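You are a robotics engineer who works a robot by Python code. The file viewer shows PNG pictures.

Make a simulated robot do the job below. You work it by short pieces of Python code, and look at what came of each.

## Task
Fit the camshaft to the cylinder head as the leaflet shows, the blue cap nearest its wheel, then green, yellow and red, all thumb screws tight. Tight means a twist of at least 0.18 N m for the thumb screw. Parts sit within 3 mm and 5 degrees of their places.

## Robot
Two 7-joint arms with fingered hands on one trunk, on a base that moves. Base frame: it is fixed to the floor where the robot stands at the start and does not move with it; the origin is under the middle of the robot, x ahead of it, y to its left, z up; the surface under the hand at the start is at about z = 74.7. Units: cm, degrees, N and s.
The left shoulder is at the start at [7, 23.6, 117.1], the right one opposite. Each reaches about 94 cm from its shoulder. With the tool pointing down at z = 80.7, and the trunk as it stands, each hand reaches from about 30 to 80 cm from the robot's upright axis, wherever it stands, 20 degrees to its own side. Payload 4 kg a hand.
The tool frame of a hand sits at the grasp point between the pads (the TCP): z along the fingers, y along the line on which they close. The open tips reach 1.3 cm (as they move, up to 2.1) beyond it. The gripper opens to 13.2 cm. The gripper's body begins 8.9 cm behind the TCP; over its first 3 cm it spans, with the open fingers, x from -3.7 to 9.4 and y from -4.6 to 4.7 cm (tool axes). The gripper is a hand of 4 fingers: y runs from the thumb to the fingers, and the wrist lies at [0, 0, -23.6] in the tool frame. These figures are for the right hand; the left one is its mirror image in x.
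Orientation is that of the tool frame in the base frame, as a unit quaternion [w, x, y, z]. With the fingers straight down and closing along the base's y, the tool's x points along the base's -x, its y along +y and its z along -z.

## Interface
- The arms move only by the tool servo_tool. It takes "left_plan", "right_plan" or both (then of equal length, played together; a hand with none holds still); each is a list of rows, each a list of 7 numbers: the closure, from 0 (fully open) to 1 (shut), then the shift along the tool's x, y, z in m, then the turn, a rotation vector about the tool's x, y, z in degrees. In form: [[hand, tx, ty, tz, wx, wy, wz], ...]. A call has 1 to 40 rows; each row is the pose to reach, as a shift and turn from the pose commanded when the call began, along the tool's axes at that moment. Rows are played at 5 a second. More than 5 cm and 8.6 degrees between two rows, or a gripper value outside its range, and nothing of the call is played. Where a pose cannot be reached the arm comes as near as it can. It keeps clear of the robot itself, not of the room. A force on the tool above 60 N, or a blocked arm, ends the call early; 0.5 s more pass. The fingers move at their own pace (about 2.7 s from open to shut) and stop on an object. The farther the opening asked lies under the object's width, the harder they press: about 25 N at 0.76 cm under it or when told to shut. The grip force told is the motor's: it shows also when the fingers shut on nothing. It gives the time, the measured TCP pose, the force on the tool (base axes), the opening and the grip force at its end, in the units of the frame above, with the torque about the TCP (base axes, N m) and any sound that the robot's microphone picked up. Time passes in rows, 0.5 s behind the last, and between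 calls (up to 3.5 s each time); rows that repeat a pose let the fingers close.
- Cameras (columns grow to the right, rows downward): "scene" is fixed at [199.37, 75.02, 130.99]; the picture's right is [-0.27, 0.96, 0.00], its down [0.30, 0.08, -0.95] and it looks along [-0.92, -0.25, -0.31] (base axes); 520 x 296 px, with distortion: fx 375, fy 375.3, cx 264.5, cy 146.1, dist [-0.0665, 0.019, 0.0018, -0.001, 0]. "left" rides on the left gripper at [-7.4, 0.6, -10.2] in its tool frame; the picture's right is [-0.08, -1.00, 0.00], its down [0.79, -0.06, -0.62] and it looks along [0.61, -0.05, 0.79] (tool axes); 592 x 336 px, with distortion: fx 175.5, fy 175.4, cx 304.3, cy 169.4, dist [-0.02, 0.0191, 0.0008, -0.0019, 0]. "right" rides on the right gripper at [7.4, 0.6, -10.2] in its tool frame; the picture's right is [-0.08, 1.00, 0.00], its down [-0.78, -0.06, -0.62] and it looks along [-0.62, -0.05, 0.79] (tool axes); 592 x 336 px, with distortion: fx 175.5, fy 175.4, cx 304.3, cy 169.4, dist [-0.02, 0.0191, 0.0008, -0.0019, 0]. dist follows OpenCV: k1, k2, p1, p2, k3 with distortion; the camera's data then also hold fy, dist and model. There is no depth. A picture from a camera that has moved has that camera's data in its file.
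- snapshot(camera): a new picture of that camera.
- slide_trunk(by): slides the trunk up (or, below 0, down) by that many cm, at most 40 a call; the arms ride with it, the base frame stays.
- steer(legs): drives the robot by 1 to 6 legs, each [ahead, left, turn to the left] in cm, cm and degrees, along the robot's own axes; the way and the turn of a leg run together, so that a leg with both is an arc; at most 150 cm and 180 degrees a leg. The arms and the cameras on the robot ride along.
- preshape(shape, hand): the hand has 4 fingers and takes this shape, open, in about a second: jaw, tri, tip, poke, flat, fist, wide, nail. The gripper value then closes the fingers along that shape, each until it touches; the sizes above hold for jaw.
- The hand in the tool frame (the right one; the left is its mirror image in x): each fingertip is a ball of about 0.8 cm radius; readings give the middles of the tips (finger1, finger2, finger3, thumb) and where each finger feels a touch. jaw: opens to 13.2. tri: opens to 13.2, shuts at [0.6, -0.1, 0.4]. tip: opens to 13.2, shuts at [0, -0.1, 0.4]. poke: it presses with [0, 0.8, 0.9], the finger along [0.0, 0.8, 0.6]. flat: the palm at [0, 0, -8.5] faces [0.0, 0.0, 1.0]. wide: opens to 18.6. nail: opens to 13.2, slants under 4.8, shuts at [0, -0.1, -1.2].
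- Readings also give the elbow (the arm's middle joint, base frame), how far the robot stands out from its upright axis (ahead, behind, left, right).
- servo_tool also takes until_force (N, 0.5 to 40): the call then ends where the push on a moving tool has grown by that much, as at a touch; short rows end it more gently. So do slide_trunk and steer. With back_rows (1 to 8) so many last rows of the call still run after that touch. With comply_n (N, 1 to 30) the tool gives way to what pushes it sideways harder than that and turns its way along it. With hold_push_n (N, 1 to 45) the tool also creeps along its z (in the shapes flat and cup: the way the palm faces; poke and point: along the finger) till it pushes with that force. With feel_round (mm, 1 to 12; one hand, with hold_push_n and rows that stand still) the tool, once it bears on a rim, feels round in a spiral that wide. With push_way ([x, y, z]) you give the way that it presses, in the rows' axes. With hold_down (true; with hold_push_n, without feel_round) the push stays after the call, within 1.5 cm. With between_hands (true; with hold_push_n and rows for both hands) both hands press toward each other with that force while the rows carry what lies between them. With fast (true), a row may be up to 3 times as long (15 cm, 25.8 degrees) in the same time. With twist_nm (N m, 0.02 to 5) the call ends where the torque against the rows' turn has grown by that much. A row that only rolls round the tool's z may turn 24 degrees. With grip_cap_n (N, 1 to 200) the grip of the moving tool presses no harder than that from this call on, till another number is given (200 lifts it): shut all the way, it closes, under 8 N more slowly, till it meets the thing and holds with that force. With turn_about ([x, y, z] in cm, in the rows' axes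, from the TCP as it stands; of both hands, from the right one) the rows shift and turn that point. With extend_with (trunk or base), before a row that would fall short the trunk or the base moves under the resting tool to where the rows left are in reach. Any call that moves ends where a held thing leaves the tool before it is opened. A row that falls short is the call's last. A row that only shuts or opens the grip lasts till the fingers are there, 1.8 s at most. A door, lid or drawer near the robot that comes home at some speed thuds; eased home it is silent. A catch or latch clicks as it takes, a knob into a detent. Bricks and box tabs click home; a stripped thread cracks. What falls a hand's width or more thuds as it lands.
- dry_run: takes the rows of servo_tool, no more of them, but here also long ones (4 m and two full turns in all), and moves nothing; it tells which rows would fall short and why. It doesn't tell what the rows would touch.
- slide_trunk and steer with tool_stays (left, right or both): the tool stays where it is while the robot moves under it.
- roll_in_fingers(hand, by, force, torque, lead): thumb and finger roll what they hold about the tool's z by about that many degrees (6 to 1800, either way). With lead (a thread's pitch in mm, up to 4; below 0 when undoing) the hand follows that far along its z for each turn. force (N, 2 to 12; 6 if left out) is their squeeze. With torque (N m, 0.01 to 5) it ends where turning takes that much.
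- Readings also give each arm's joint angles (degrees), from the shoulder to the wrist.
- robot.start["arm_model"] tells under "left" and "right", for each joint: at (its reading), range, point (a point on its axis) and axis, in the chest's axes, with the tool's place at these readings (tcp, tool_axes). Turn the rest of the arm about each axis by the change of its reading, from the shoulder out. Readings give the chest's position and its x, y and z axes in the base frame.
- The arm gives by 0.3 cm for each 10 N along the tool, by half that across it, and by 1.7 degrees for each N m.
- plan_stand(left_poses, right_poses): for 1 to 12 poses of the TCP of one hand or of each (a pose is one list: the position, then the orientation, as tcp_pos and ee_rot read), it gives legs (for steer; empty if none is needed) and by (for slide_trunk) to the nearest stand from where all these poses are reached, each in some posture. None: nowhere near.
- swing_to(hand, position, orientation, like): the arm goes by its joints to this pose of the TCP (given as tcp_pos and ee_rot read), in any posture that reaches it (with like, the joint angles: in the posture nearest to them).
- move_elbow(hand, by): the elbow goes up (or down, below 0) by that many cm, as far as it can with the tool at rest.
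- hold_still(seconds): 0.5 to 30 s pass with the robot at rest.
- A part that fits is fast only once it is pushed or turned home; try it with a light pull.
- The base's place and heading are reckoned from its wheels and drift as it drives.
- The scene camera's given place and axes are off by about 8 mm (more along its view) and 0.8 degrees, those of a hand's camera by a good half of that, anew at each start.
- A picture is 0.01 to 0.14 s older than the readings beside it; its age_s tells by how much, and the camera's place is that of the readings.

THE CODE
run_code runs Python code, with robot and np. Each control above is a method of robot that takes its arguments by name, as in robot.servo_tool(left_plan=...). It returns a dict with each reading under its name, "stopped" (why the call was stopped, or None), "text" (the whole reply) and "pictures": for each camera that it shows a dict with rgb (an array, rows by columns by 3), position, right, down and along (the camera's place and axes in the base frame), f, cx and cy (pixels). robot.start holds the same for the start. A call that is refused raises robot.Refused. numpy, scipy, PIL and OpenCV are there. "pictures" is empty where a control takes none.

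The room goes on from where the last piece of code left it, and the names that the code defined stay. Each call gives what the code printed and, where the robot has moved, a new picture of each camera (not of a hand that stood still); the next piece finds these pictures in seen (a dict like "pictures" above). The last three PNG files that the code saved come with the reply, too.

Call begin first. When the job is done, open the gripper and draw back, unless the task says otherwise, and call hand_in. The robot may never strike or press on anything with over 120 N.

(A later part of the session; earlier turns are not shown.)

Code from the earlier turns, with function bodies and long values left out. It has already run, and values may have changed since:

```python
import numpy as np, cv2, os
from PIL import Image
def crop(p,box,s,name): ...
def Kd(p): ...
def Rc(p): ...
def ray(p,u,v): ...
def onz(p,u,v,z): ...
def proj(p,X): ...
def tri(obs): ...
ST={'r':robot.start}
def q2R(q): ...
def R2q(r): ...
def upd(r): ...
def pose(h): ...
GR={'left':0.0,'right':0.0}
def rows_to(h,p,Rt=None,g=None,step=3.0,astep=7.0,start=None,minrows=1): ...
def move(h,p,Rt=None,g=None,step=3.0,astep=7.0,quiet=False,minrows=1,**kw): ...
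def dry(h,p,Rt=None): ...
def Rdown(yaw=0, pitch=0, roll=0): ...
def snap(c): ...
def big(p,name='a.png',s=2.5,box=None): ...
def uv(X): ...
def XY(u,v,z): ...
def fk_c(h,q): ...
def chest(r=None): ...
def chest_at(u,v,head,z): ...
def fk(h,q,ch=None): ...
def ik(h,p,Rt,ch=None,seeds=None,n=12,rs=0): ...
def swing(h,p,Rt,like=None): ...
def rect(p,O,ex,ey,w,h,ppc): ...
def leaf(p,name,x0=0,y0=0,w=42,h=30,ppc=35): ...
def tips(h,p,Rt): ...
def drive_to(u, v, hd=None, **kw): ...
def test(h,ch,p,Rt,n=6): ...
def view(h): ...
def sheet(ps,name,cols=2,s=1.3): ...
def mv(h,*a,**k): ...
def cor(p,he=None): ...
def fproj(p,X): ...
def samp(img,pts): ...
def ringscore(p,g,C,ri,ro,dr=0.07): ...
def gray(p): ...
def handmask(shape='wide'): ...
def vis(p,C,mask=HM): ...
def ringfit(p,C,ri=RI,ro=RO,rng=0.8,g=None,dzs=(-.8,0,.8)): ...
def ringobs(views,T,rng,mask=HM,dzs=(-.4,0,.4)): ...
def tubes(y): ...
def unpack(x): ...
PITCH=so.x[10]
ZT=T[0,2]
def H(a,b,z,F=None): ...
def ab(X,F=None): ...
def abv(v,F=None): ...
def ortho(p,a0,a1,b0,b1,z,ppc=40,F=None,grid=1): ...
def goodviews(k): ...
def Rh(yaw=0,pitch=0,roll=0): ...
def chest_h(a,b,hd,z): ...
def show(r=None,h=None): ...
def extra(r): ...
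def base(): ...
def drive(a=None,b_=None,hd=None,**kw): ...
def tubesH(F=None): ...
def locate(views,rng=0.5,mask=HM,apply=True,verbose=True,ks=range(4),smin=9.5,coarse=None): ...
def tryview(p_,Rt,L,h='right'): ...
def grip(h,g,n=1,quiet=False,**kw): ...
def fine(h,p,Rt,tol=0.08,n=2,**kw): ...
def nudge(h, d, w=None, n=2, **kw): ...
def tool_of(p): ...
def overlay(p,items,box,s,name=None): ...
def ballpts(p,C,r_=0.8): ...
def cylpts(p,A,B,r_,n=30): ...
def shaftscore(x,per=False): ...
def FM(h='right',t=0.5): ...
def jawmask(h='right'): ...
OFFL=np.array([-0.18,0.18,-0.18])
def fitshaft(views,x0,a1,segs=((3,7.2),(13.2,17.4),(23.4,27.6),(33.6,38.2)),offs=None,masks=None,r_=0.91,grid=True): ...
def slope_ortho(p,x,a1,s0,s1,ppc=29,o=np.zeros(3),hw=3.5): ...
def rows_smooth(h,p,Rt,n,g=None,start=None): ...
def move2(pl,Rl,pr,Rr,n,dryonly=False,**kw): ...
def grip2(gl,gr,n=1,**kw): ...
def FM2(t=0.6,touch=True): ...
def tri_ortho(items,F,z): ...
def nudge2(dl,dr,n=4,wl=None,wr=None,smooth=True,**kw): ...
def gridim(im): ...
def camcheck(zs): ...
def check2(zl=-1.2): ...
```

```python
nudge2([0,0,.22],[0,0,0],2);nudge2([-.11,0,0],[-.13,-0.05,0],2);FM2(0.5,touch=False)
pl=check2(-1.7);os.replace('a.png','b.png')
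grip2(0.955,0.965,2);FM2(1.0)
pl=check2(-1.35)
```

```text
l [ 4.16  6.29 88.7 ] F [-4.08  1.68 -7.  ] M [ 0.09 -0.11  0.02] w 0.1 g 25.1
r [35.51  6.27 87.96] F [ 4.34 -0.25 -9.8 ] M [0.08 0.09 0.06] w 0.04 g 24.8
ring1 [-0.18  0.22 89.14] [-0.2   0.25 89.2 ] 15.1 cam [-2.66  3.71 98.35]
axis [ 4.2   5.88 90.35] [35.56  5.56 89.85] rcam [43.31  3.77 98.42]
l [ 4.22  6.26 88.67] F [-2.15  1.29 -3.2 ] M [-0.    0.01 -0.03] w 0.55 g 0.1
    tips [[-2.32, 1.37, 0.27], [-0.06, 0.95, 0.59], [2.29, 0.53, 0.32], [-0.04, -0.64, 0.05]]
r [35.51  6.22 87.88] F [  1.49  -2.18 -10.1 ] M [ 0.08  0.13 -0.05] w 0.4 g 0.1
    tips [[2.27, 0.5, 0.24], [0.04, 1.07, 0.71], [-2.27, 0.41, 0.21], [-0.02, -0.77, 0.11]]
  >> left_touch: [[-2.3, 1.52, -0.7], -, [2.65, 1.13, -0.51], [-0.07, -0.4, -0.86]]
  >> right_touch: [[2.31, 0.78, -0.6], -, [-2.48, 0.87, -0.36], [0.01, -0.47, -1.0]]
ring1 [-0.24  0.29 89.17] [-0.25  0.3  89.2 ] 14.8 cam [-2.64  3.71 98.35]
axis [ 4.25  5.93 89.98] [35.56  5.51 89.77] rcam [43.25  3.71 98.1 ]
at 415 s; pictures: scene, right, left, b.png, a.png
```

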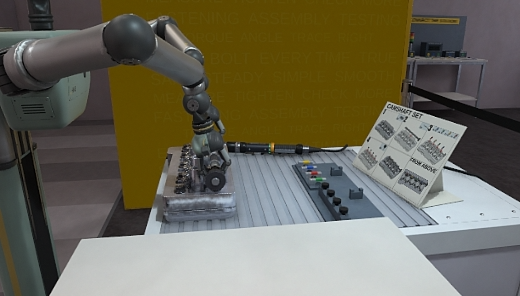

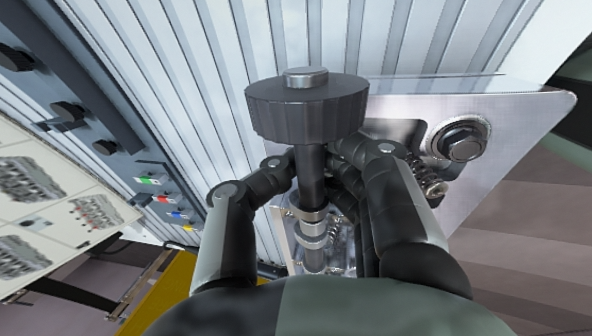

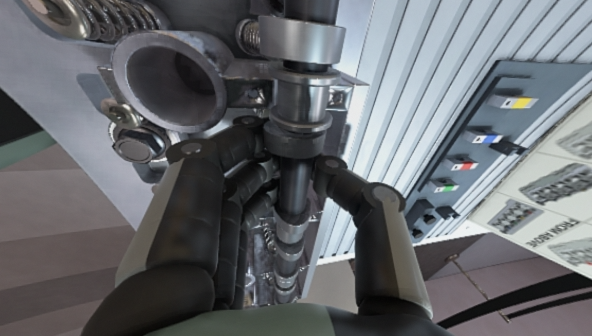

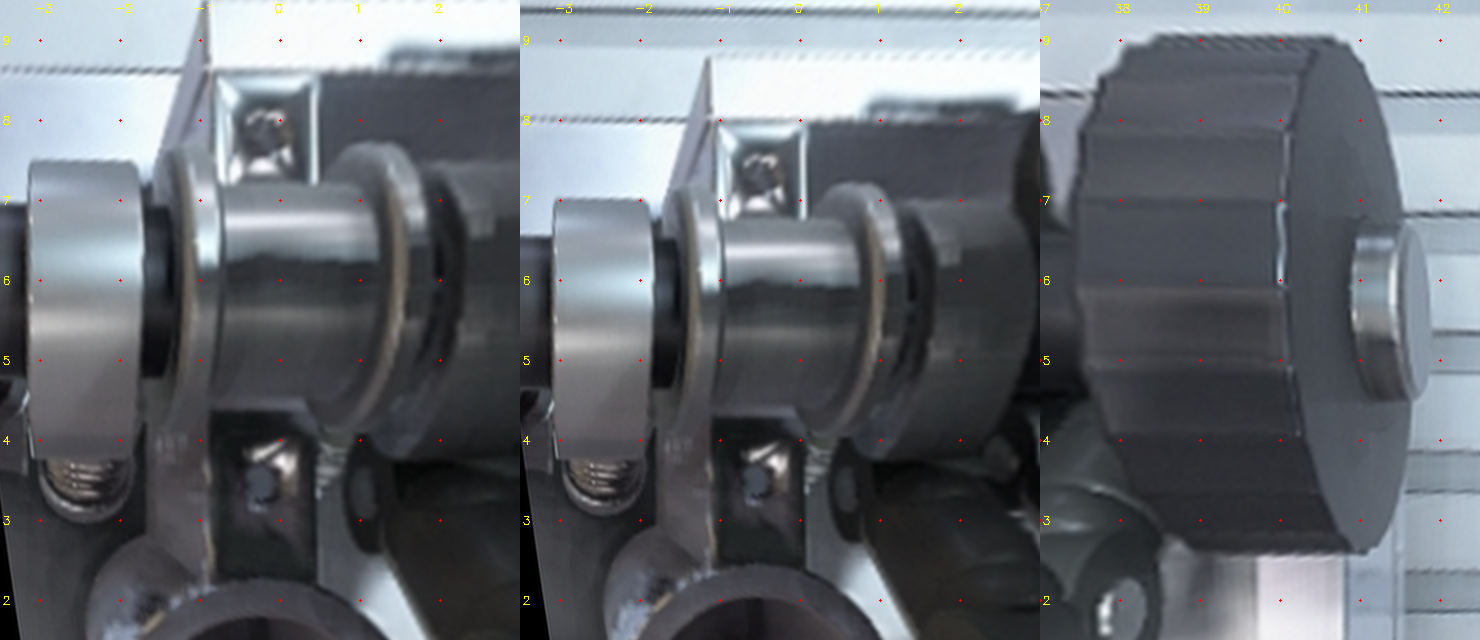

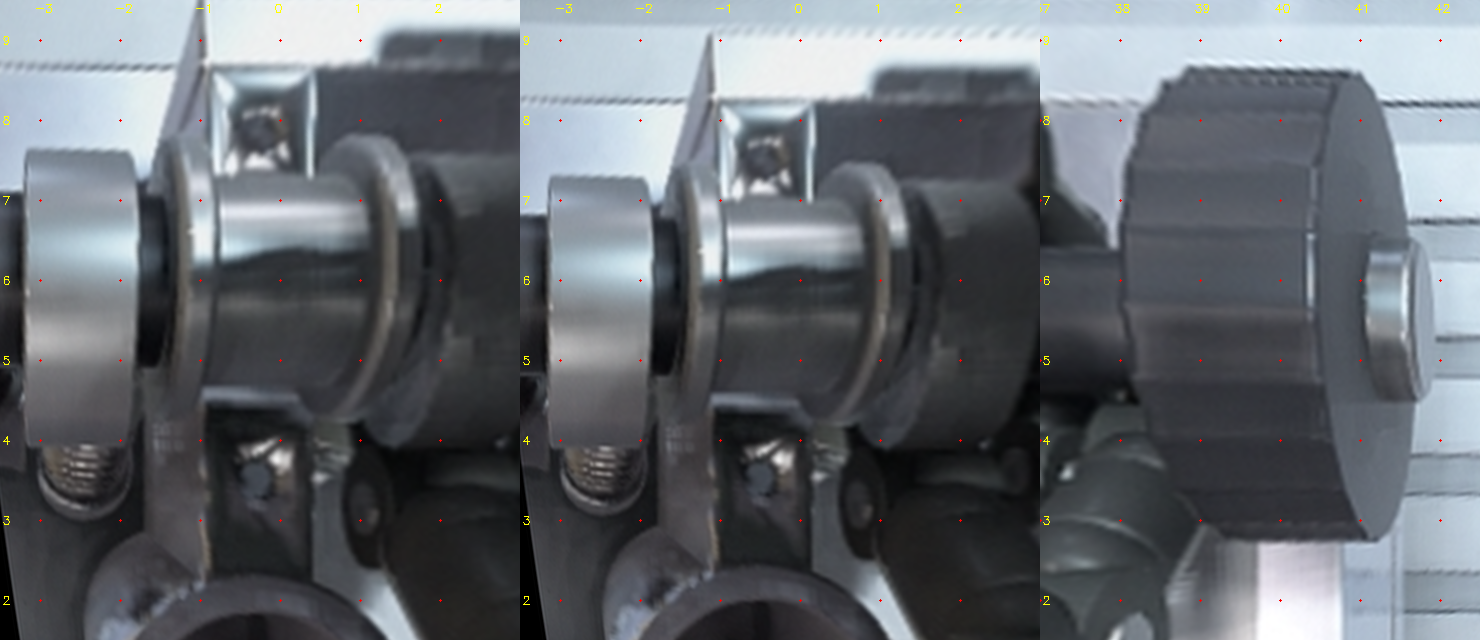

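```python
grip2(0.922,0.935,2);FM2(1.0)
pl=check2(-0.9)
```

```text
l [ 4.23  6.24 88.57] F [-1.34 -1.12 -0.9 ] M [-0.01 -0.    0.01] w 0.84 g 0.1
    tips [[-2.27, 1.2, 0.29], [0.05, 1.22, 0.51], [2.33, 0.69, 0.33], [0.01, -0.67, 0.13]]
r [35.5   6.66 87.95] F [5.42 7.14 4.8 ] M [-0.03  0.12 -0.1 ] w 0.91 g 0.0
    tips [[2.36, 1.24, 0.51], [-0.07, 1.28, 0.62], [-2.34, 1.14, 0.48], [0.05, -1.39, 0.32]]
  >> left_touch: [[-2.3, 1.5, -0.66], -, [2.83, 1.2, -0.42], [-0.03, -0.43, -0.99]]
  >> right_touch: [[2.29, 1.37, -0.49], -, [-2.67, 1.95, 0.48], -]
ring1 [-0.2   0.36 89.07] [-0.23  0.4  89.2 ] 15.1 cam [-2.61  3.79 98.21]
axis [ 4.25  6.   89.44] [35.56  5.94 89.84] rcam [43.51  3.85 98.29]
at 418 s; pictures: scene, right, left, a.png
```

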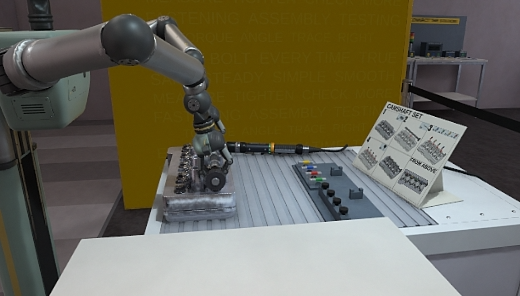

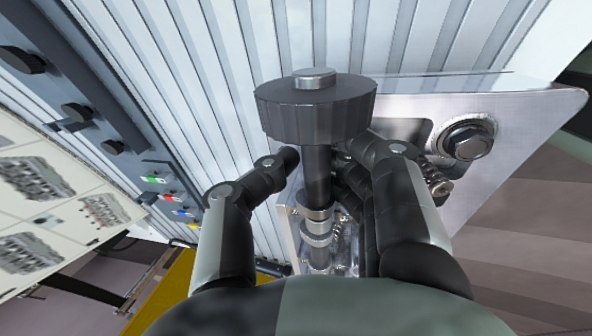

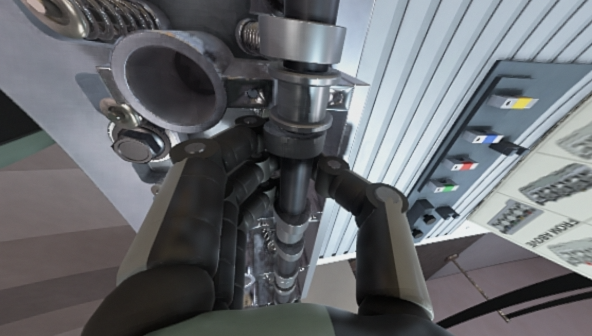

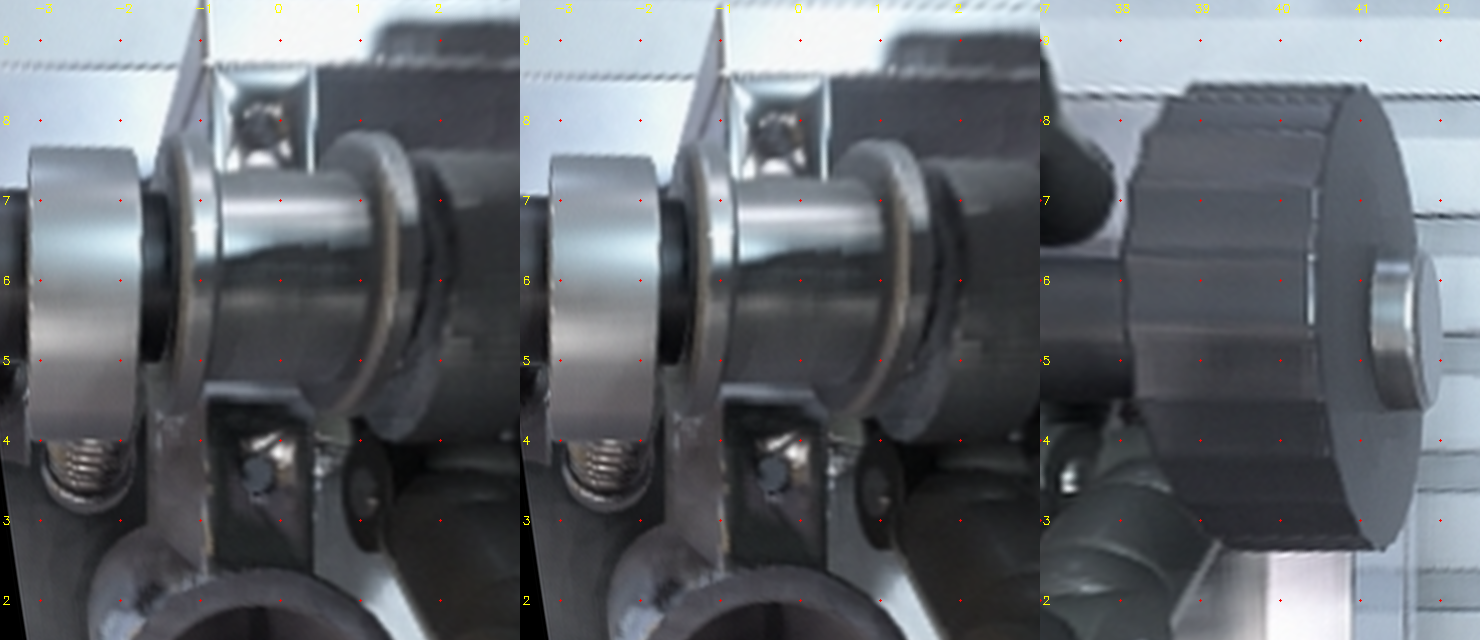

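```python
p0,R0=pose('right');dv=R0.inv().apply(H(0.1,-0.25,0.9)-H(0,0,0))/100
rows=[[g]+list(map(float,dv*t))+[0,0,0] for g,t in ((0.9,.3),(0.87,.55),(0.83,.8),(0.8,1),(0.8,1))]
GR['right']=0.8;r=upd(robot.servo_tool(right_plan=rows));FM2(0.6)
```

```text
l [ 4.34  6.28 88.56] F [ 0.18 -0.54 -1.5 ] M [ 0.   -0.04  0.06] w 0.85 g 0.0
    tips [[-2.36, 1.1, 0.31], [0.05, 1.22, 0.51], [2.33, 0.69, 0.33], [0.01, -0.67, 0.13]]
r [35.6   5.92 89.05] F [-0.88 -2.24  0.7 ] M [-0.07  0.04  0.07] w 2.7 g 0.0
    tips [[2.27, 2.12, 0.45], [0.0, 2.07, 0.63], [-2.27, 2.47, 0.63], [0.02, -2.16, 0.4]]
  >> left_touch: [[-2.24, 1.39, -0.7], -, [2.84, 1.05, -0.52], [0.01, -0.48, -1.04]]
  >> right_touch: [-, -, [-2.79, 2.38, 1.46], -]
at 420 s; pictures: scene, right
```

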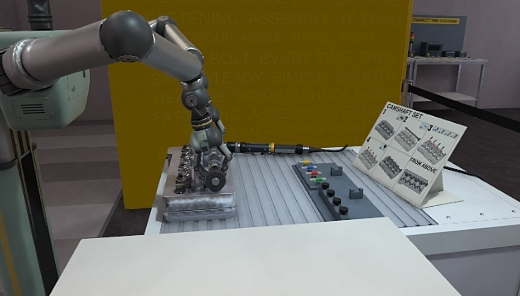

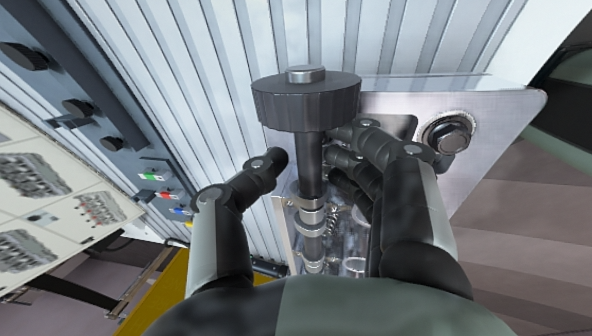

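```python
GR['right']=0.74
nudge('right',[0.1,0.1,1.2],n=3);nudge('right',[1.0,0,6],n=4);FM('right')
grip('left',1.0,1);FM('left');pl=check2(-1.6);os.replace('a.png','b.png')
nudge('left',[0.14,0,0.1],n=3);FM('left',0.8);pl=check2(-1.6)
```

```text
right [36.61  6.07 96.22] F [-0.67  0.22  0.  ] M [0.01 0.   0.  ] w 3.37 g 0.1
g 1.0 w 0.15 f 24.5 [[-2.31, 0.84, 0.26], [-0.02, 0.78, 0.52], [2.3, 0.09, 0.33], [0.0, -0.42, 0.03]]
  >> left_touch: [[-2.3, 1.4, -0.82], -, [2.43, 0.93, -0.91], -]
left [ 4.27  6.42 88.42] F [-1.92 -0.28 -1.2 ] M [ 0.06 -0.01 -0.13] w 0.13 g 24.8
ring1 [-0.19  0.26 89.18] [-0.2   0.26 89.2 ] 15.1 cam [-2.71  3.73 98.12]
axis [ 4.31  6.03 89.97] [36.5   5.38 98.22] rcam [ 44.16   3.46 106.71]
left [ 4.44  6.26 88.72] F [-3.81  0.88  0.3 ] M [ 0.02 -0.03 -0.11] w 0.05 g 25.4
ring1 [-0.25  0.36 89.15] [-0.26  0.38 89.2 ] 16.0 cam [-2.58  3.81 98.31]
axis [ 4.48  5.87 90.27] [36.48  5.38 98.21] rcam [ 44.15   3.46 106.71]
at 427 s; pictures: scene, right, left, b.png, a.png
```

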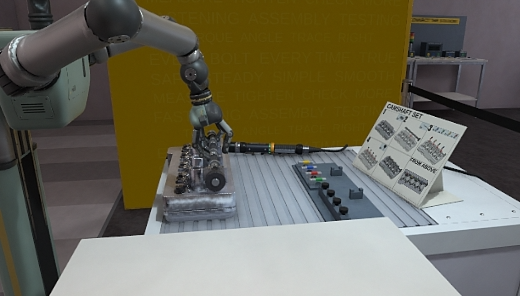

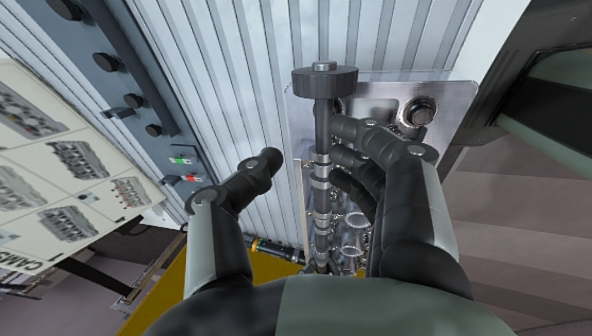

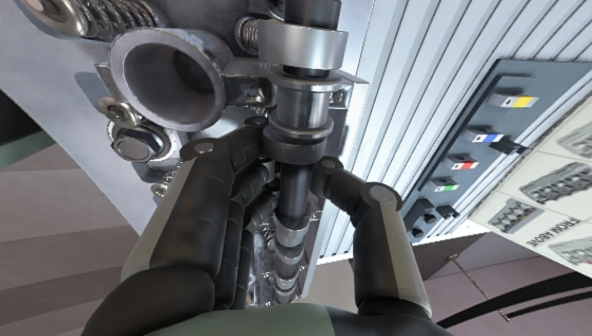

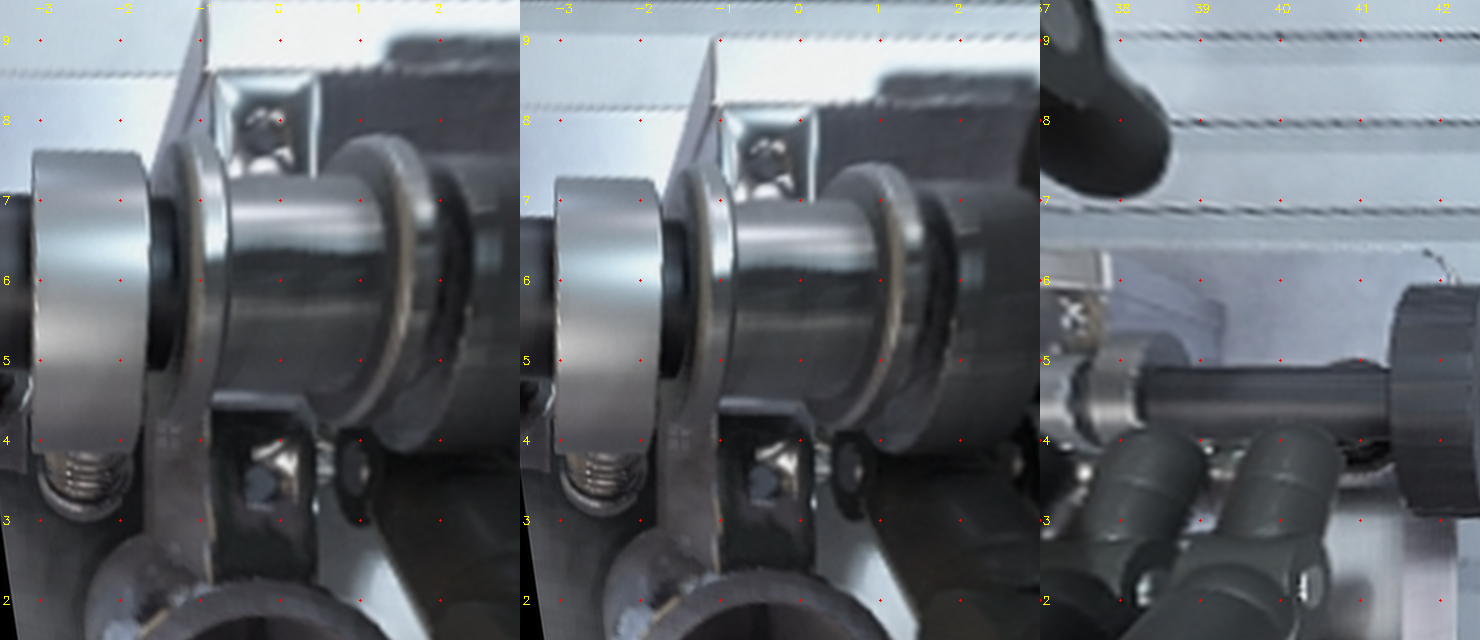

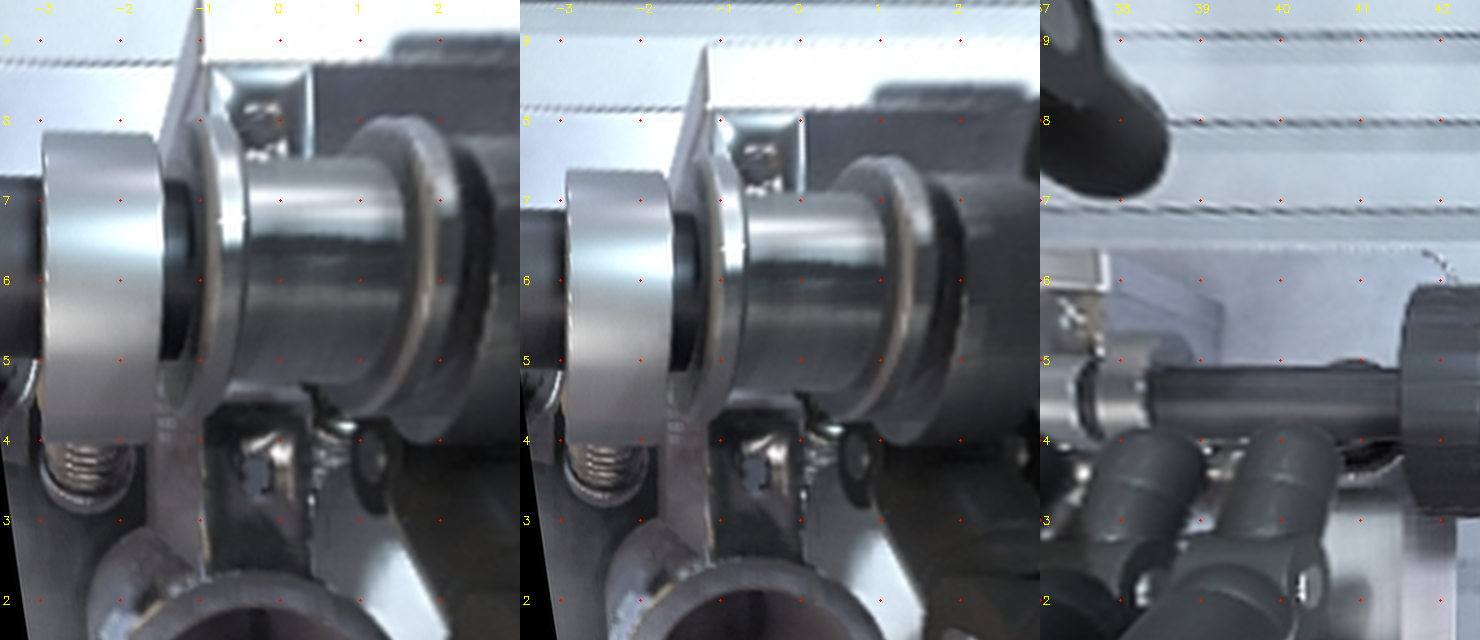

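```python
nudge('left',[0,-0.1,0.7],n=5);FM('left',0.8)
nudge('left',[-0.17,-0.05,0],n=3);FM('left',0.8);extra(ST['r']);pl=check2(-1.75)
```

```text
left [ 4.35  6.13 89.5 ] F [-0.35 -0.94 -7.3 ] M [ 0.02  0.04 -0.11] w 0.0 g 24.7
left [ 4.32  6.05 89.48] F [ 2.33 -0.93 -7.1 ] M [ 0.07  0.12 -0.05] w 0.0 g 25.0
  >> left_touch: [[-2.28, 1.22, -1.01], -, [2.41, 0.89, -0.92], [-0.01, -0.66, -1.72]]
ring1 [-0.12  0.29 89.18] [-0.12  0.3  89.2 ] 14.0 cam [-2.44  3.59 99.13]
axis [ 4.36  5.63 91.18] [36.57  5.27 98.11] rcam [ 44.42   3.51 106.71]
at 431 s; pictures: scene, left, a.png
```

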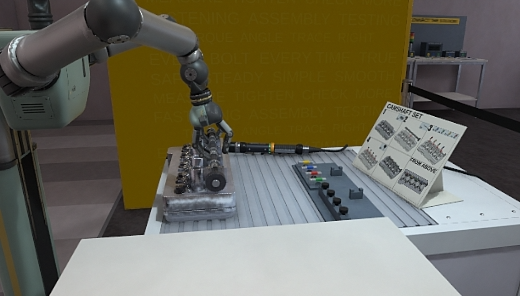

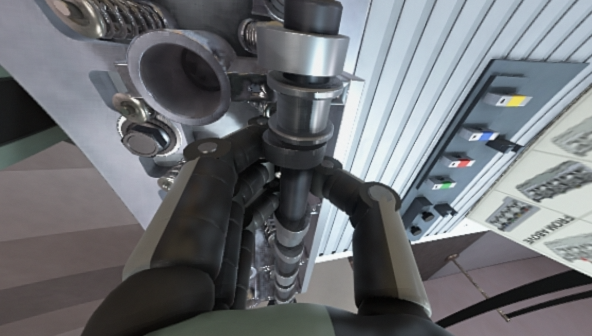

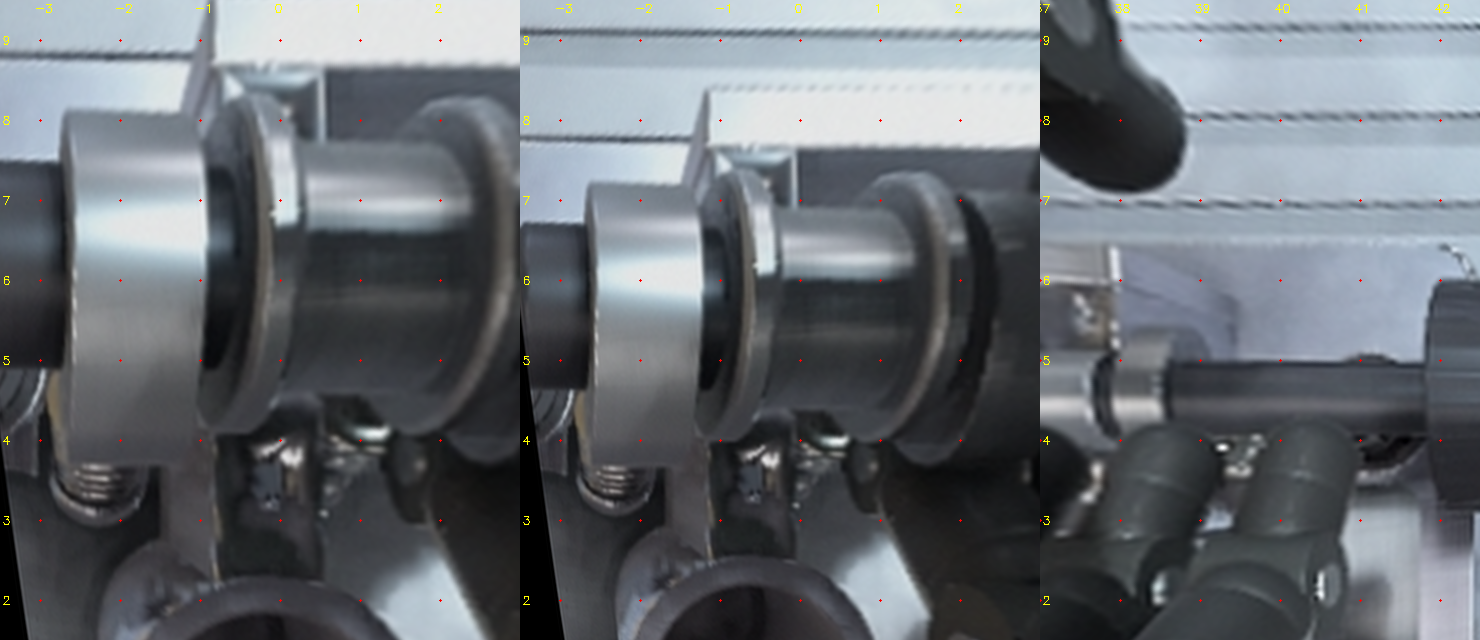

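```python
def lcheck(z):
    pl=view('left');pc=cor(pl);return np.hstack([ortho(pc,-3,2.5,2.5,9,ZT+OFFL[2],66)])
ims=[]
for g in (0.96,0.93):
    grip('left',g,2);FM('left',0.8);ims.append(lcheck(0))
pl=check2(-1.2);Image.fromarray(np.hstack(ims)).save('b.png')
```

```text
g 0.96 w 0.56 f 0.1 [[-2.33, 0.83, 0.27], [-0.01, 1.12, 0.49], [2.19, 0.44, 0.21], [0.02, -0.63, 0.03]]
  >> left_touch: [[-2.3, 1.45, -0.77], -, [2.28, 0.97, -0.77], [-0.05, -0.39, -1.08]]
left [ 4.41  6.12 89.23] F [-0.04 -0.76 -5.9 ] M [ 0.05  0.02 -0.03] w 0.55 g 0.0
g 0.93 w 0.93 f 0.1 [[-2.33, 1.02, 0.2], [-0.06, 1.37, 0.58], [2.3, 0.39, 0.3], [-0.02, -0.69, -0.03]]
  >> left_touch: [[-2.31, 1.18, -0.7], -, [2.29, 1.01, -0.84], [-0.04, -0.41, -1.08]]
left [ 4.36  6.31 89.08] F [ 0.18 -0.54 -6.1 ] M [ 0.07  0.05 -0.01] w 0.87 g 0.0
ring1 [-0.22  0.32 89.25] [-0.21  0.3  89.2 ] 15.0 cam [-2.62  3.68 98.79]
axis [ 4.39  6.   90.24] [36.53  5.27 98.12] rcam [ 44.38   3.51 106.72]
at 436 s; pictures: scene, left, a.png, b.png
```

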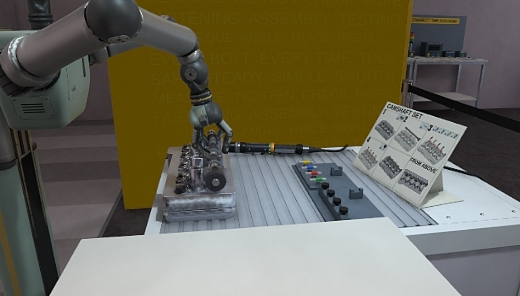

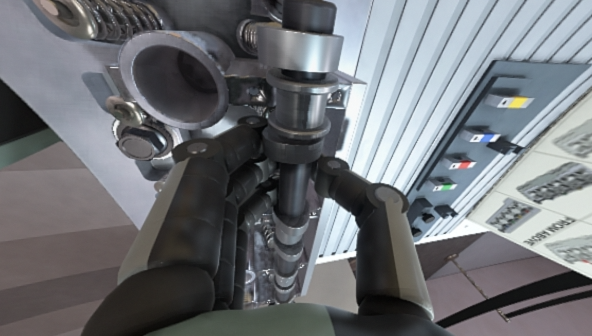

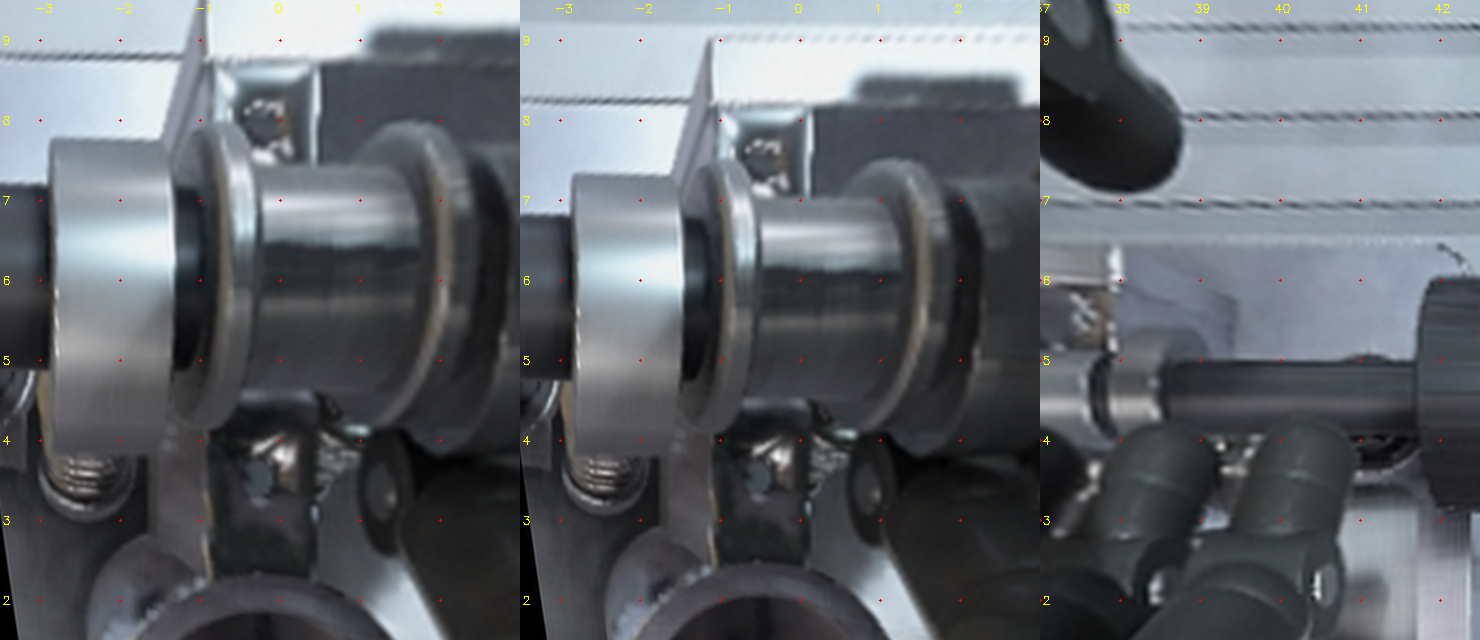

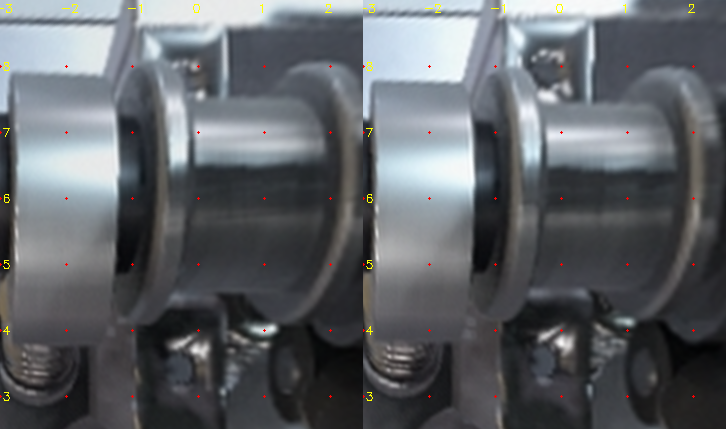

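```python
nudge('left',[-0.04,0.08,-0.3],n=3);FM('left',0.6)
ims=[lcheck(0)]
for g in (0.90,0.872):
    r=grip('left',g,2);f=FM('left',0.8);ims.append(lcheck(0))
    if f[2]>2: break
Image.fromarray(np.hstack(ims)).save('b.png')
```

```text
left [ 4.4   6.31 89.11] F [-1.43  0.26 -6.8 ] M [ 0.08  0.05 -0.03] w 0.79 g 0.1
g 0.9 w 1.56 f 8.4 [[-2.29, 1.89, 0.45], [-0.01, 1.49, 0.59], [2.28, 1.71, 0.45], [0.02, -1.41, 0.31]]
  >> left_touch: [[-2.46, 1.78, 0.69], [0.03, 0.92, 0.05], -, [-0.07, -2.24, 0.19]]
left [ 4.33  6.04 89.01] F [-0.21 -2.91  1.  ] M [0.04 0.   0.01] w 1.46 g 4.3
g 0.872 w 1.56 f 0.1 [[-2.32, 1.97, 0.49], [-0.04, 1.62, 0.6], [2.29, 1.67, 0.55], [0.01, -1.28, 0.13]]
  >> left_touch: [[-2.39, 1.73, 0.84], [0.0, 1.03, 0.04], [2.41, 1.14, 0.12], [0.04, -1.81, 0.07]]
left [ 4.41  6.17 89.02] F [ 0.69 -3.35 -1.8 ] M [ 0.11  0.01 -0.01] w 1.67 g 0.1
at 441 s; pictures: scene, left, b.png
```

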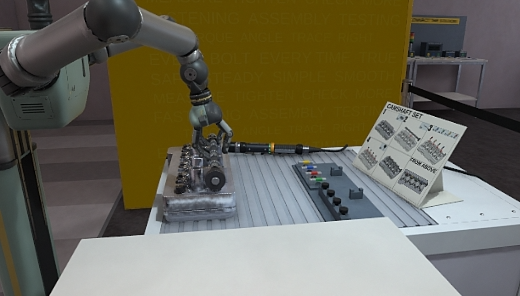

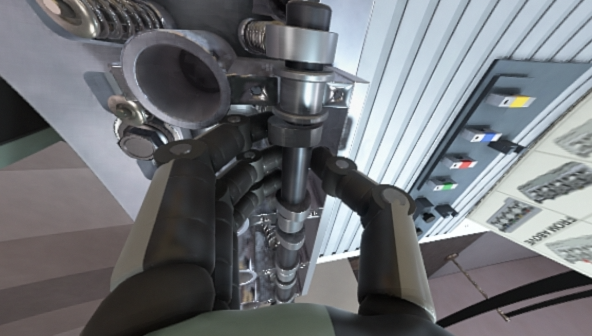

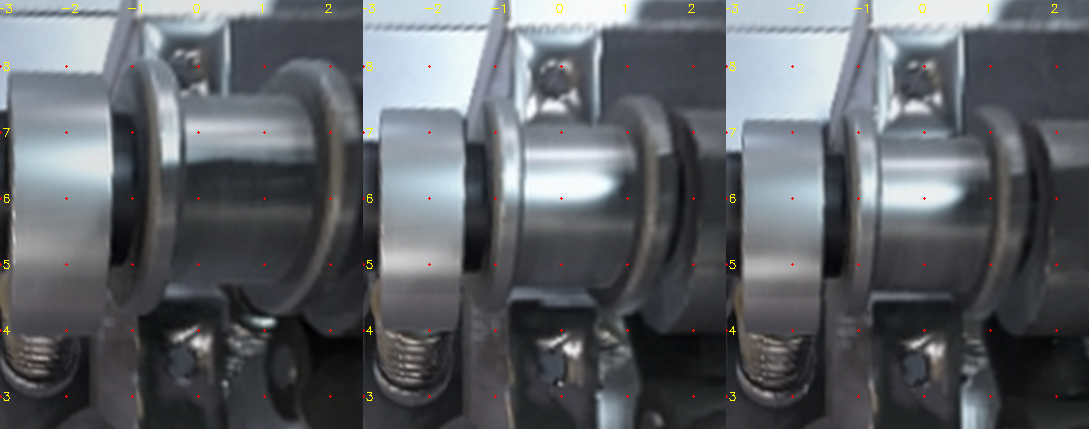

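```python
def nudge_g(h,steps,**kw):
    p0,R0=pose(h);rows=[]
    for g,d in steps: rows.append([float(g)]+list(map(float,R0.inv().apply(H(*d)-H(0,0,0))/100))+[0,0,0])
    GR[h]=steps[-1][0];r=upd(robot.servo_tool(**{h+'_plan':rows},**kw));
    if r['stopped']: show(r,h)
    return r
nudge_g('left',[(0.855,(0,-.15,.1)),(0.835,(0,-.3,.25)),(0.835,(0,-.3,.25))]);FM('left');extra(ST['r']);print(ST['r']['left_fingertips'])
nudge_g('left',[(0.835,(0,0,.2)),(0.835,(0,0,.4)),(0.835,(0,0,.6))]);FM('left');extra(ST['r'])
ims=[lcheck(0)];Image.fromarray(np.hstack(ims)).save('b.png')
```

```text
left [ 4.31  5.88 89.54] F [ 0.68 -2.68 -2.  ] M [ 0.03 -0.04  0.02] w 2.18 g 0.0
  >> left_touch: [[-2.23, 1.86, 0.37], [-0.04, 1.16, 0.4], [2.54, 1.46, 0.33], [-0.02, -2.58, 0.75]]
[[-2.31, 2.43, 0.56], [-0.01, 1.81, 0.59], [2.31, 1.95, 0.5], [0.01, -1.82, 0.32]]
left [ 4.28  5.67 89.79] F [ 0.42 -4.34 -3.9 ] M [ 0.03 -0.05  0.09] w 2.2 g 0.1
  >> left_touch: [[-2.3, 1.91, 0.55], [-0.01, 1.09, 0.54], [2.26, 1.22, 0.51], -]
at 444 s; pictures: scene, left, b.png
```

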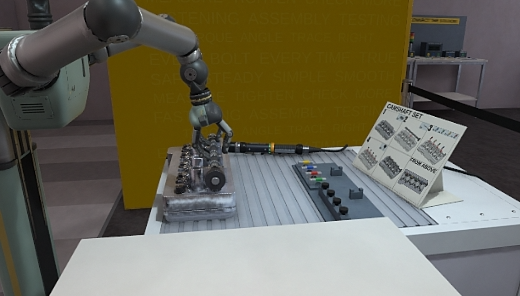

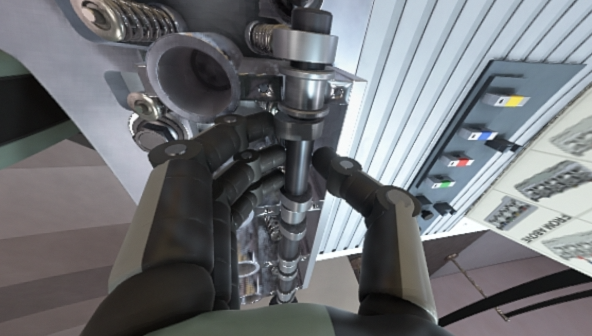

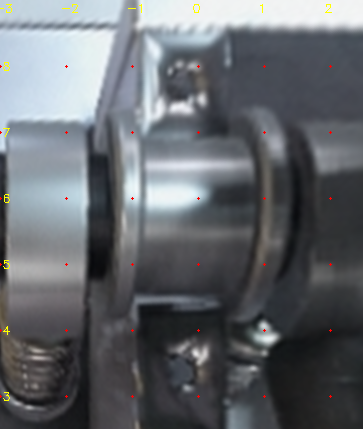

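```python
nudge_g('left',[(0.8,(0,-.1,.05)),(0.76,(0,-.2,.1)),(0.76,(0,-.2,.1))]);FM('left');extra(ST['r'])
nudge_g('left',[(0.76,(0,0,.4)),(0.74,(0,0,.8)),(0.7,(0,0,1.3)),(0.65,(0,0,2.5)),(0.6,(0,0,4))]);FM('left');extra(ST['r'])
grip2(0,0,2)
CL=[];CR=[]
tryview(H(4.5,5,95),Rh(180,-3,0),CL,'left')
tryview(H(14.5,5,95),Rh(180,-3,0),CL,'left')
tryview(H(2,8,100),Rh(200,0,0),CL,'left')
tryview(H(26,5,95),Rh(180,3,0),CR)
sheet(CL+CR,'a.png',2,1.3)
Image.fromarray(np.hstack([ortho(cor(CL[0]),-3.5,3.5,1.5,9.5,ZT+OFFL[2],66),ortho(cor(CL[1]),6.7,13.7,1.5,9.5,ZT+OFFL[2],66),ortho(cor(CR[0]),27.1,34.1,1.5,9.5,ZT,66)])).save('b.png')
```

```text
left [ 4.23  5.65 90.2 ] F [ 0.5  -1.03  1.3 ] M [ 0.02 -0.02  0.01] w 3.35 g 0.1
  >> left_touch: [[-2.36, 2.01, 0.59], -, -, [0.57, -2.79, 1.5]]
left [ 4.24  5.77 94.24] F [-0.18 -0.14 -0.1 ] M [-0.    0.01  0.01] w 5.2 g 0.0
at 456 s; pictures: scene, right, left, a.png, b.png
```

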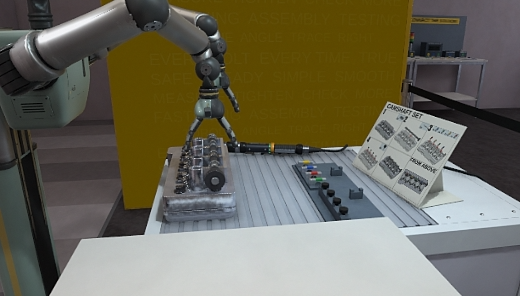

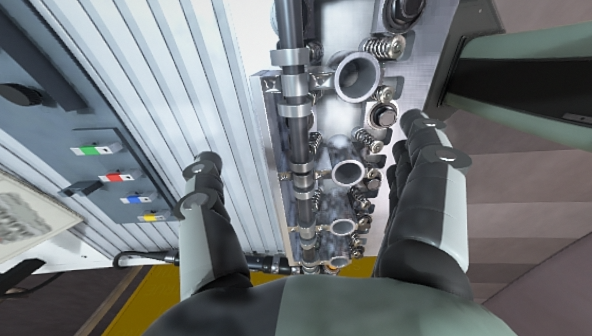

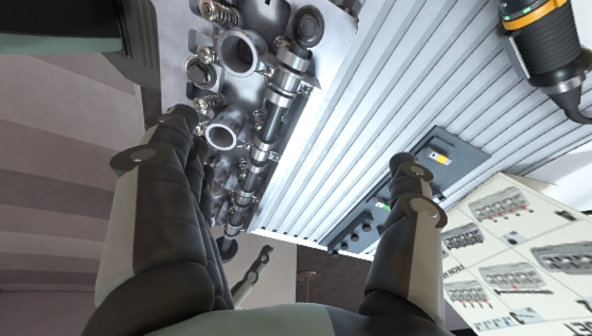

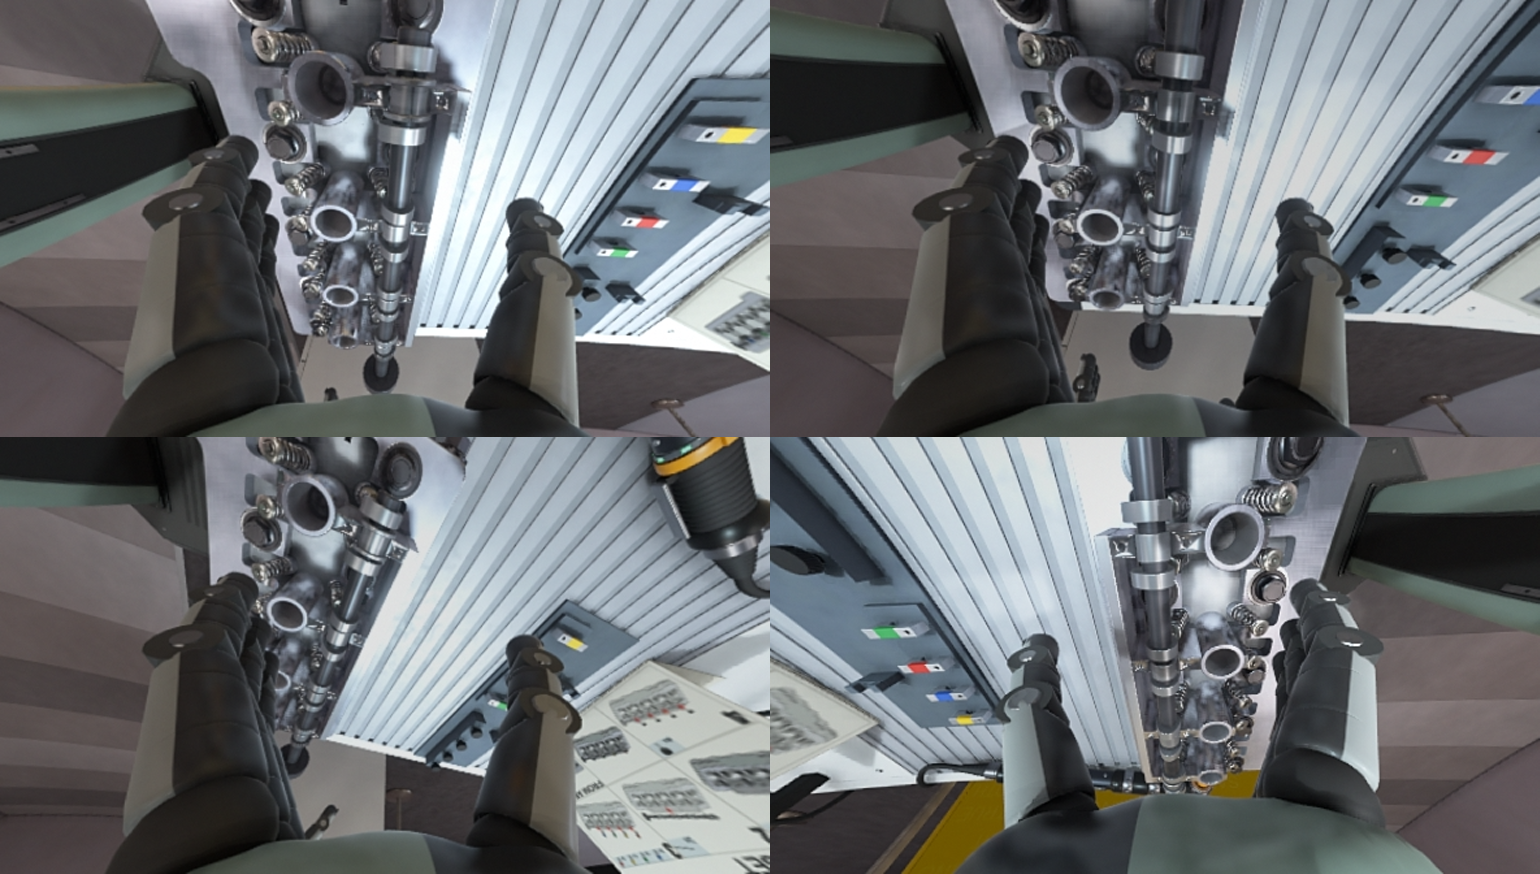

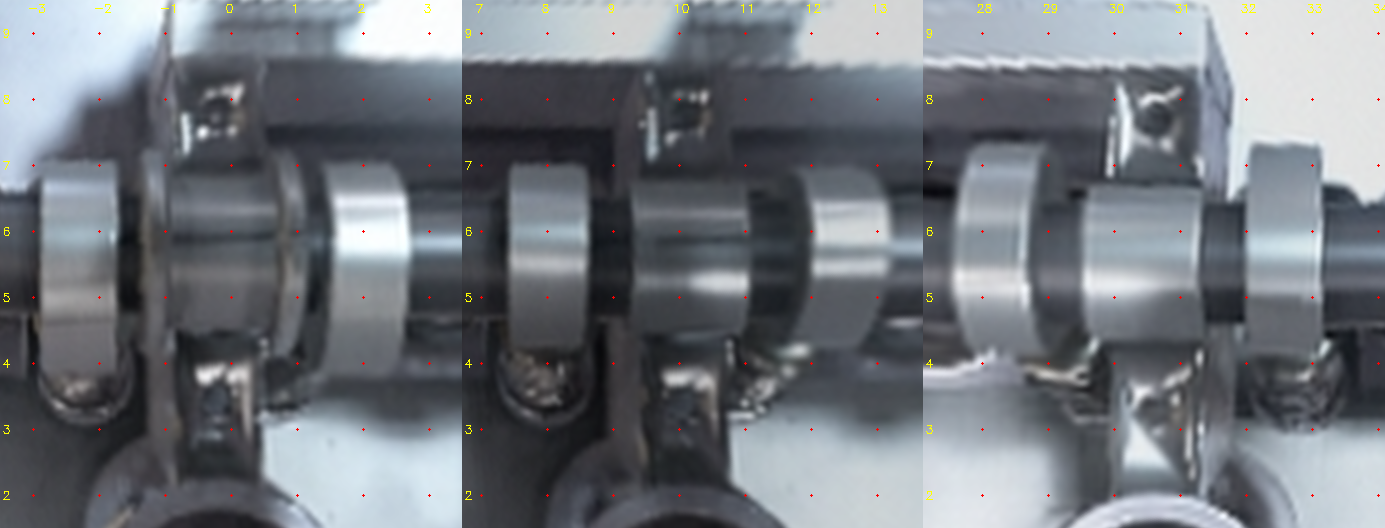

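```python
def ikq(h,p,Rt,ch,seed):
    so=ik(h,p,Rt,ch,seeds=[np.array(seed,float)]);return so[0] if so else None
seedB1=[-54,129,-9,55,-33,53,-20];seedB2=[10,130,-14,130,-60,30,10]
for hd,a0,b0 in ((137,0,-46.2),(155,6,-47.8),(180,17,-47.8)):
    print('stand',hd,a0,b0, 'shoulder',ab(chest_h(a0,b0,hd,0)[0]+chest_h(a0,b0,hd,0)[1]@[6.66,-23.75,0]))
    for z in (102,110):
        ch=chest_h(a0,b0,hd,z)
        for nm,p_ in (('y',H(2.2,42,78.7)),('g',H(20.2,42,78.7))):
            o=ikq('right',p_,Rh(180),ch,seedB1);print('  ',z,nm,None if o is None else (round(o[0]),o[1].round().astype(int).tolist()))
    for z in (118,130):
        ch=chest_h(a0,b0,hd,z)
        for k in (0,1,3):
            o=ikq('right',H(k*PITCH,5.4,91),Rh(180),ch,seedB2);print('  ',z,'s',k,None if o is None else (round(o[0]),o[1].round().astype(int).tolist()))
```

```text
stand 137 0 -46.2 shoulder [ 11.33 -24.29   0.  ]
   102 y (3, [-60, 144, -11, 47, -20, 66, -8])
   102 g (15, [-51, 131, -24, 47, -17, 66, -22])
   110 y None
   110 g (4, [-62, 128, -17, 46, -11, 60, -17])
   118 s 0 (9, [-15, 123, 6, 135, -59, 14, 12])
   118 s 1 (5, [16, 124, -31, 139, -59, 13, -4])
   118 s 3 (7, [47, 140, -74, 128, -59, 16, -46])
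   130 s 0 (15, [-43, 120, 11, 129, -49, -4, 9])
   130 s 1 (11, [-2, 110, -32, 133, -51, -6, -8])
   130 s 3 (20, [28, 127, -86, 124, -31, 4, -43])
stand 155 6 -47.8 shoulder [ 10.   -23.46   0.  ]
   102 y (19, [-46, 128, -24, 50, -27, 63, -15])
   102 g (29, [-28, 118, -45, 48, -31, 64, -34])
   110 y (10, [-56, 124, -19, 50, -19, 58, -8])
   110 g (29, [-37, 112, -38, 47, -23, 58, -27])
   118 s 0 (6, [17, 124, -32, 138, -59, 13, 12])
   118 s 1 (3, [42, 133, -60, 141, -60, 12, -6])
   118 s 3 None
   130 s 0 (13, [-1, 110, -34, 131, -51, -5, 8])
   130 s 1 (9, [29, 120, -74, 135, -43, -6, -8])
   130 s 3 (19, [-11, 128, -100, 124, 19, 5, -30])
stand 180 17 -47.8 shoulder [ 10.34 -24.05   0.  ]
   102 y (34, [-12, 113, -62, 45, -35, 65, -21])
   102 g (34, [24, 113, -100, 41, -39, 65, -41])
   110 y (41, [-16, 106, -58, 44, -30, 59, -17])
   110 g (36, [36, 108, -111, 42, -33, 59, -35])
   118 s 0 (8, [44, 136, -66, 136, -60, 13, 11])
   118 s 1 (0, [76, 147, -79, 139, -84, 10, -7])
   118 s 3 (11, [-23, 126, -136, 128, 57, 16, -22])
   130 s 0 (13, [32, 122, -79, 131, -41, -3, 10])
   130 s 1 (10, [-1, 131, -90, 134, 0, -3, 0])
   130 s 3 (22, [-27, 109, -121, 122, 55, -1, -18])
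at 456 s; pictures: none, as the robot has not moved
```

```python
mv('left',H(0,-2,103),Rh(200,0,0))
mv('right',H(36,2,104),Rh(170,0,0))
drive(13,-53);drive(hd=170)
show();print(ST['r']['chest position'],ST['r']['stands out'])
ch=chest()
for o in ik('right',H(14,14,102),Rh(180),n=10): print(o[0].round(),o[1].round(),ab(fk('right',o[1])[2][3]))
```

```text
base (array([ 13.58, -53.  ]), np.float64(91.2)) None
base (array([ 13.39, -52.87]), np.float64(-188.6)) None
t 465.2 stopped None
  left ab [-35.87 -64.63 102.88] z [ 0. -0. -1.] y [0.99 0.17 0.  ] F [ 0.13  0.05 -0.2 ] M [ 0.01 -0.03  0.02] w 13.16 g 0.0 J [130, 39, -118, 119, -74, 26, 5]
  right ab [-34.05 -28.6  104.19] z [-0. -0. -1.] y [ 0.94 -0.34 -0.  ] F [-0.67 -0.23  0.8 ] M [0.02 0.   0.01] w 13.2 g 0.1 J [130, 32, -119, 110, -73, 29, -4]
[105.99, -26.91, 121.97] [58.9, 28.8, 50.5, 47.8]
27.0 [140.  30.  77. 114.  57.  31.  13.] [ -5.59  -5.4  144.04]
1.0 [ 44. 146. -72. 113. -64.  29. -28.] [ 30.33  -8.78 141.96]
0.0 [ -51.  147. -107.  112.   71.   26.   17.] [ -8.38  -3.48 139.51]
at 465 s; pictures: scene, right, left
```

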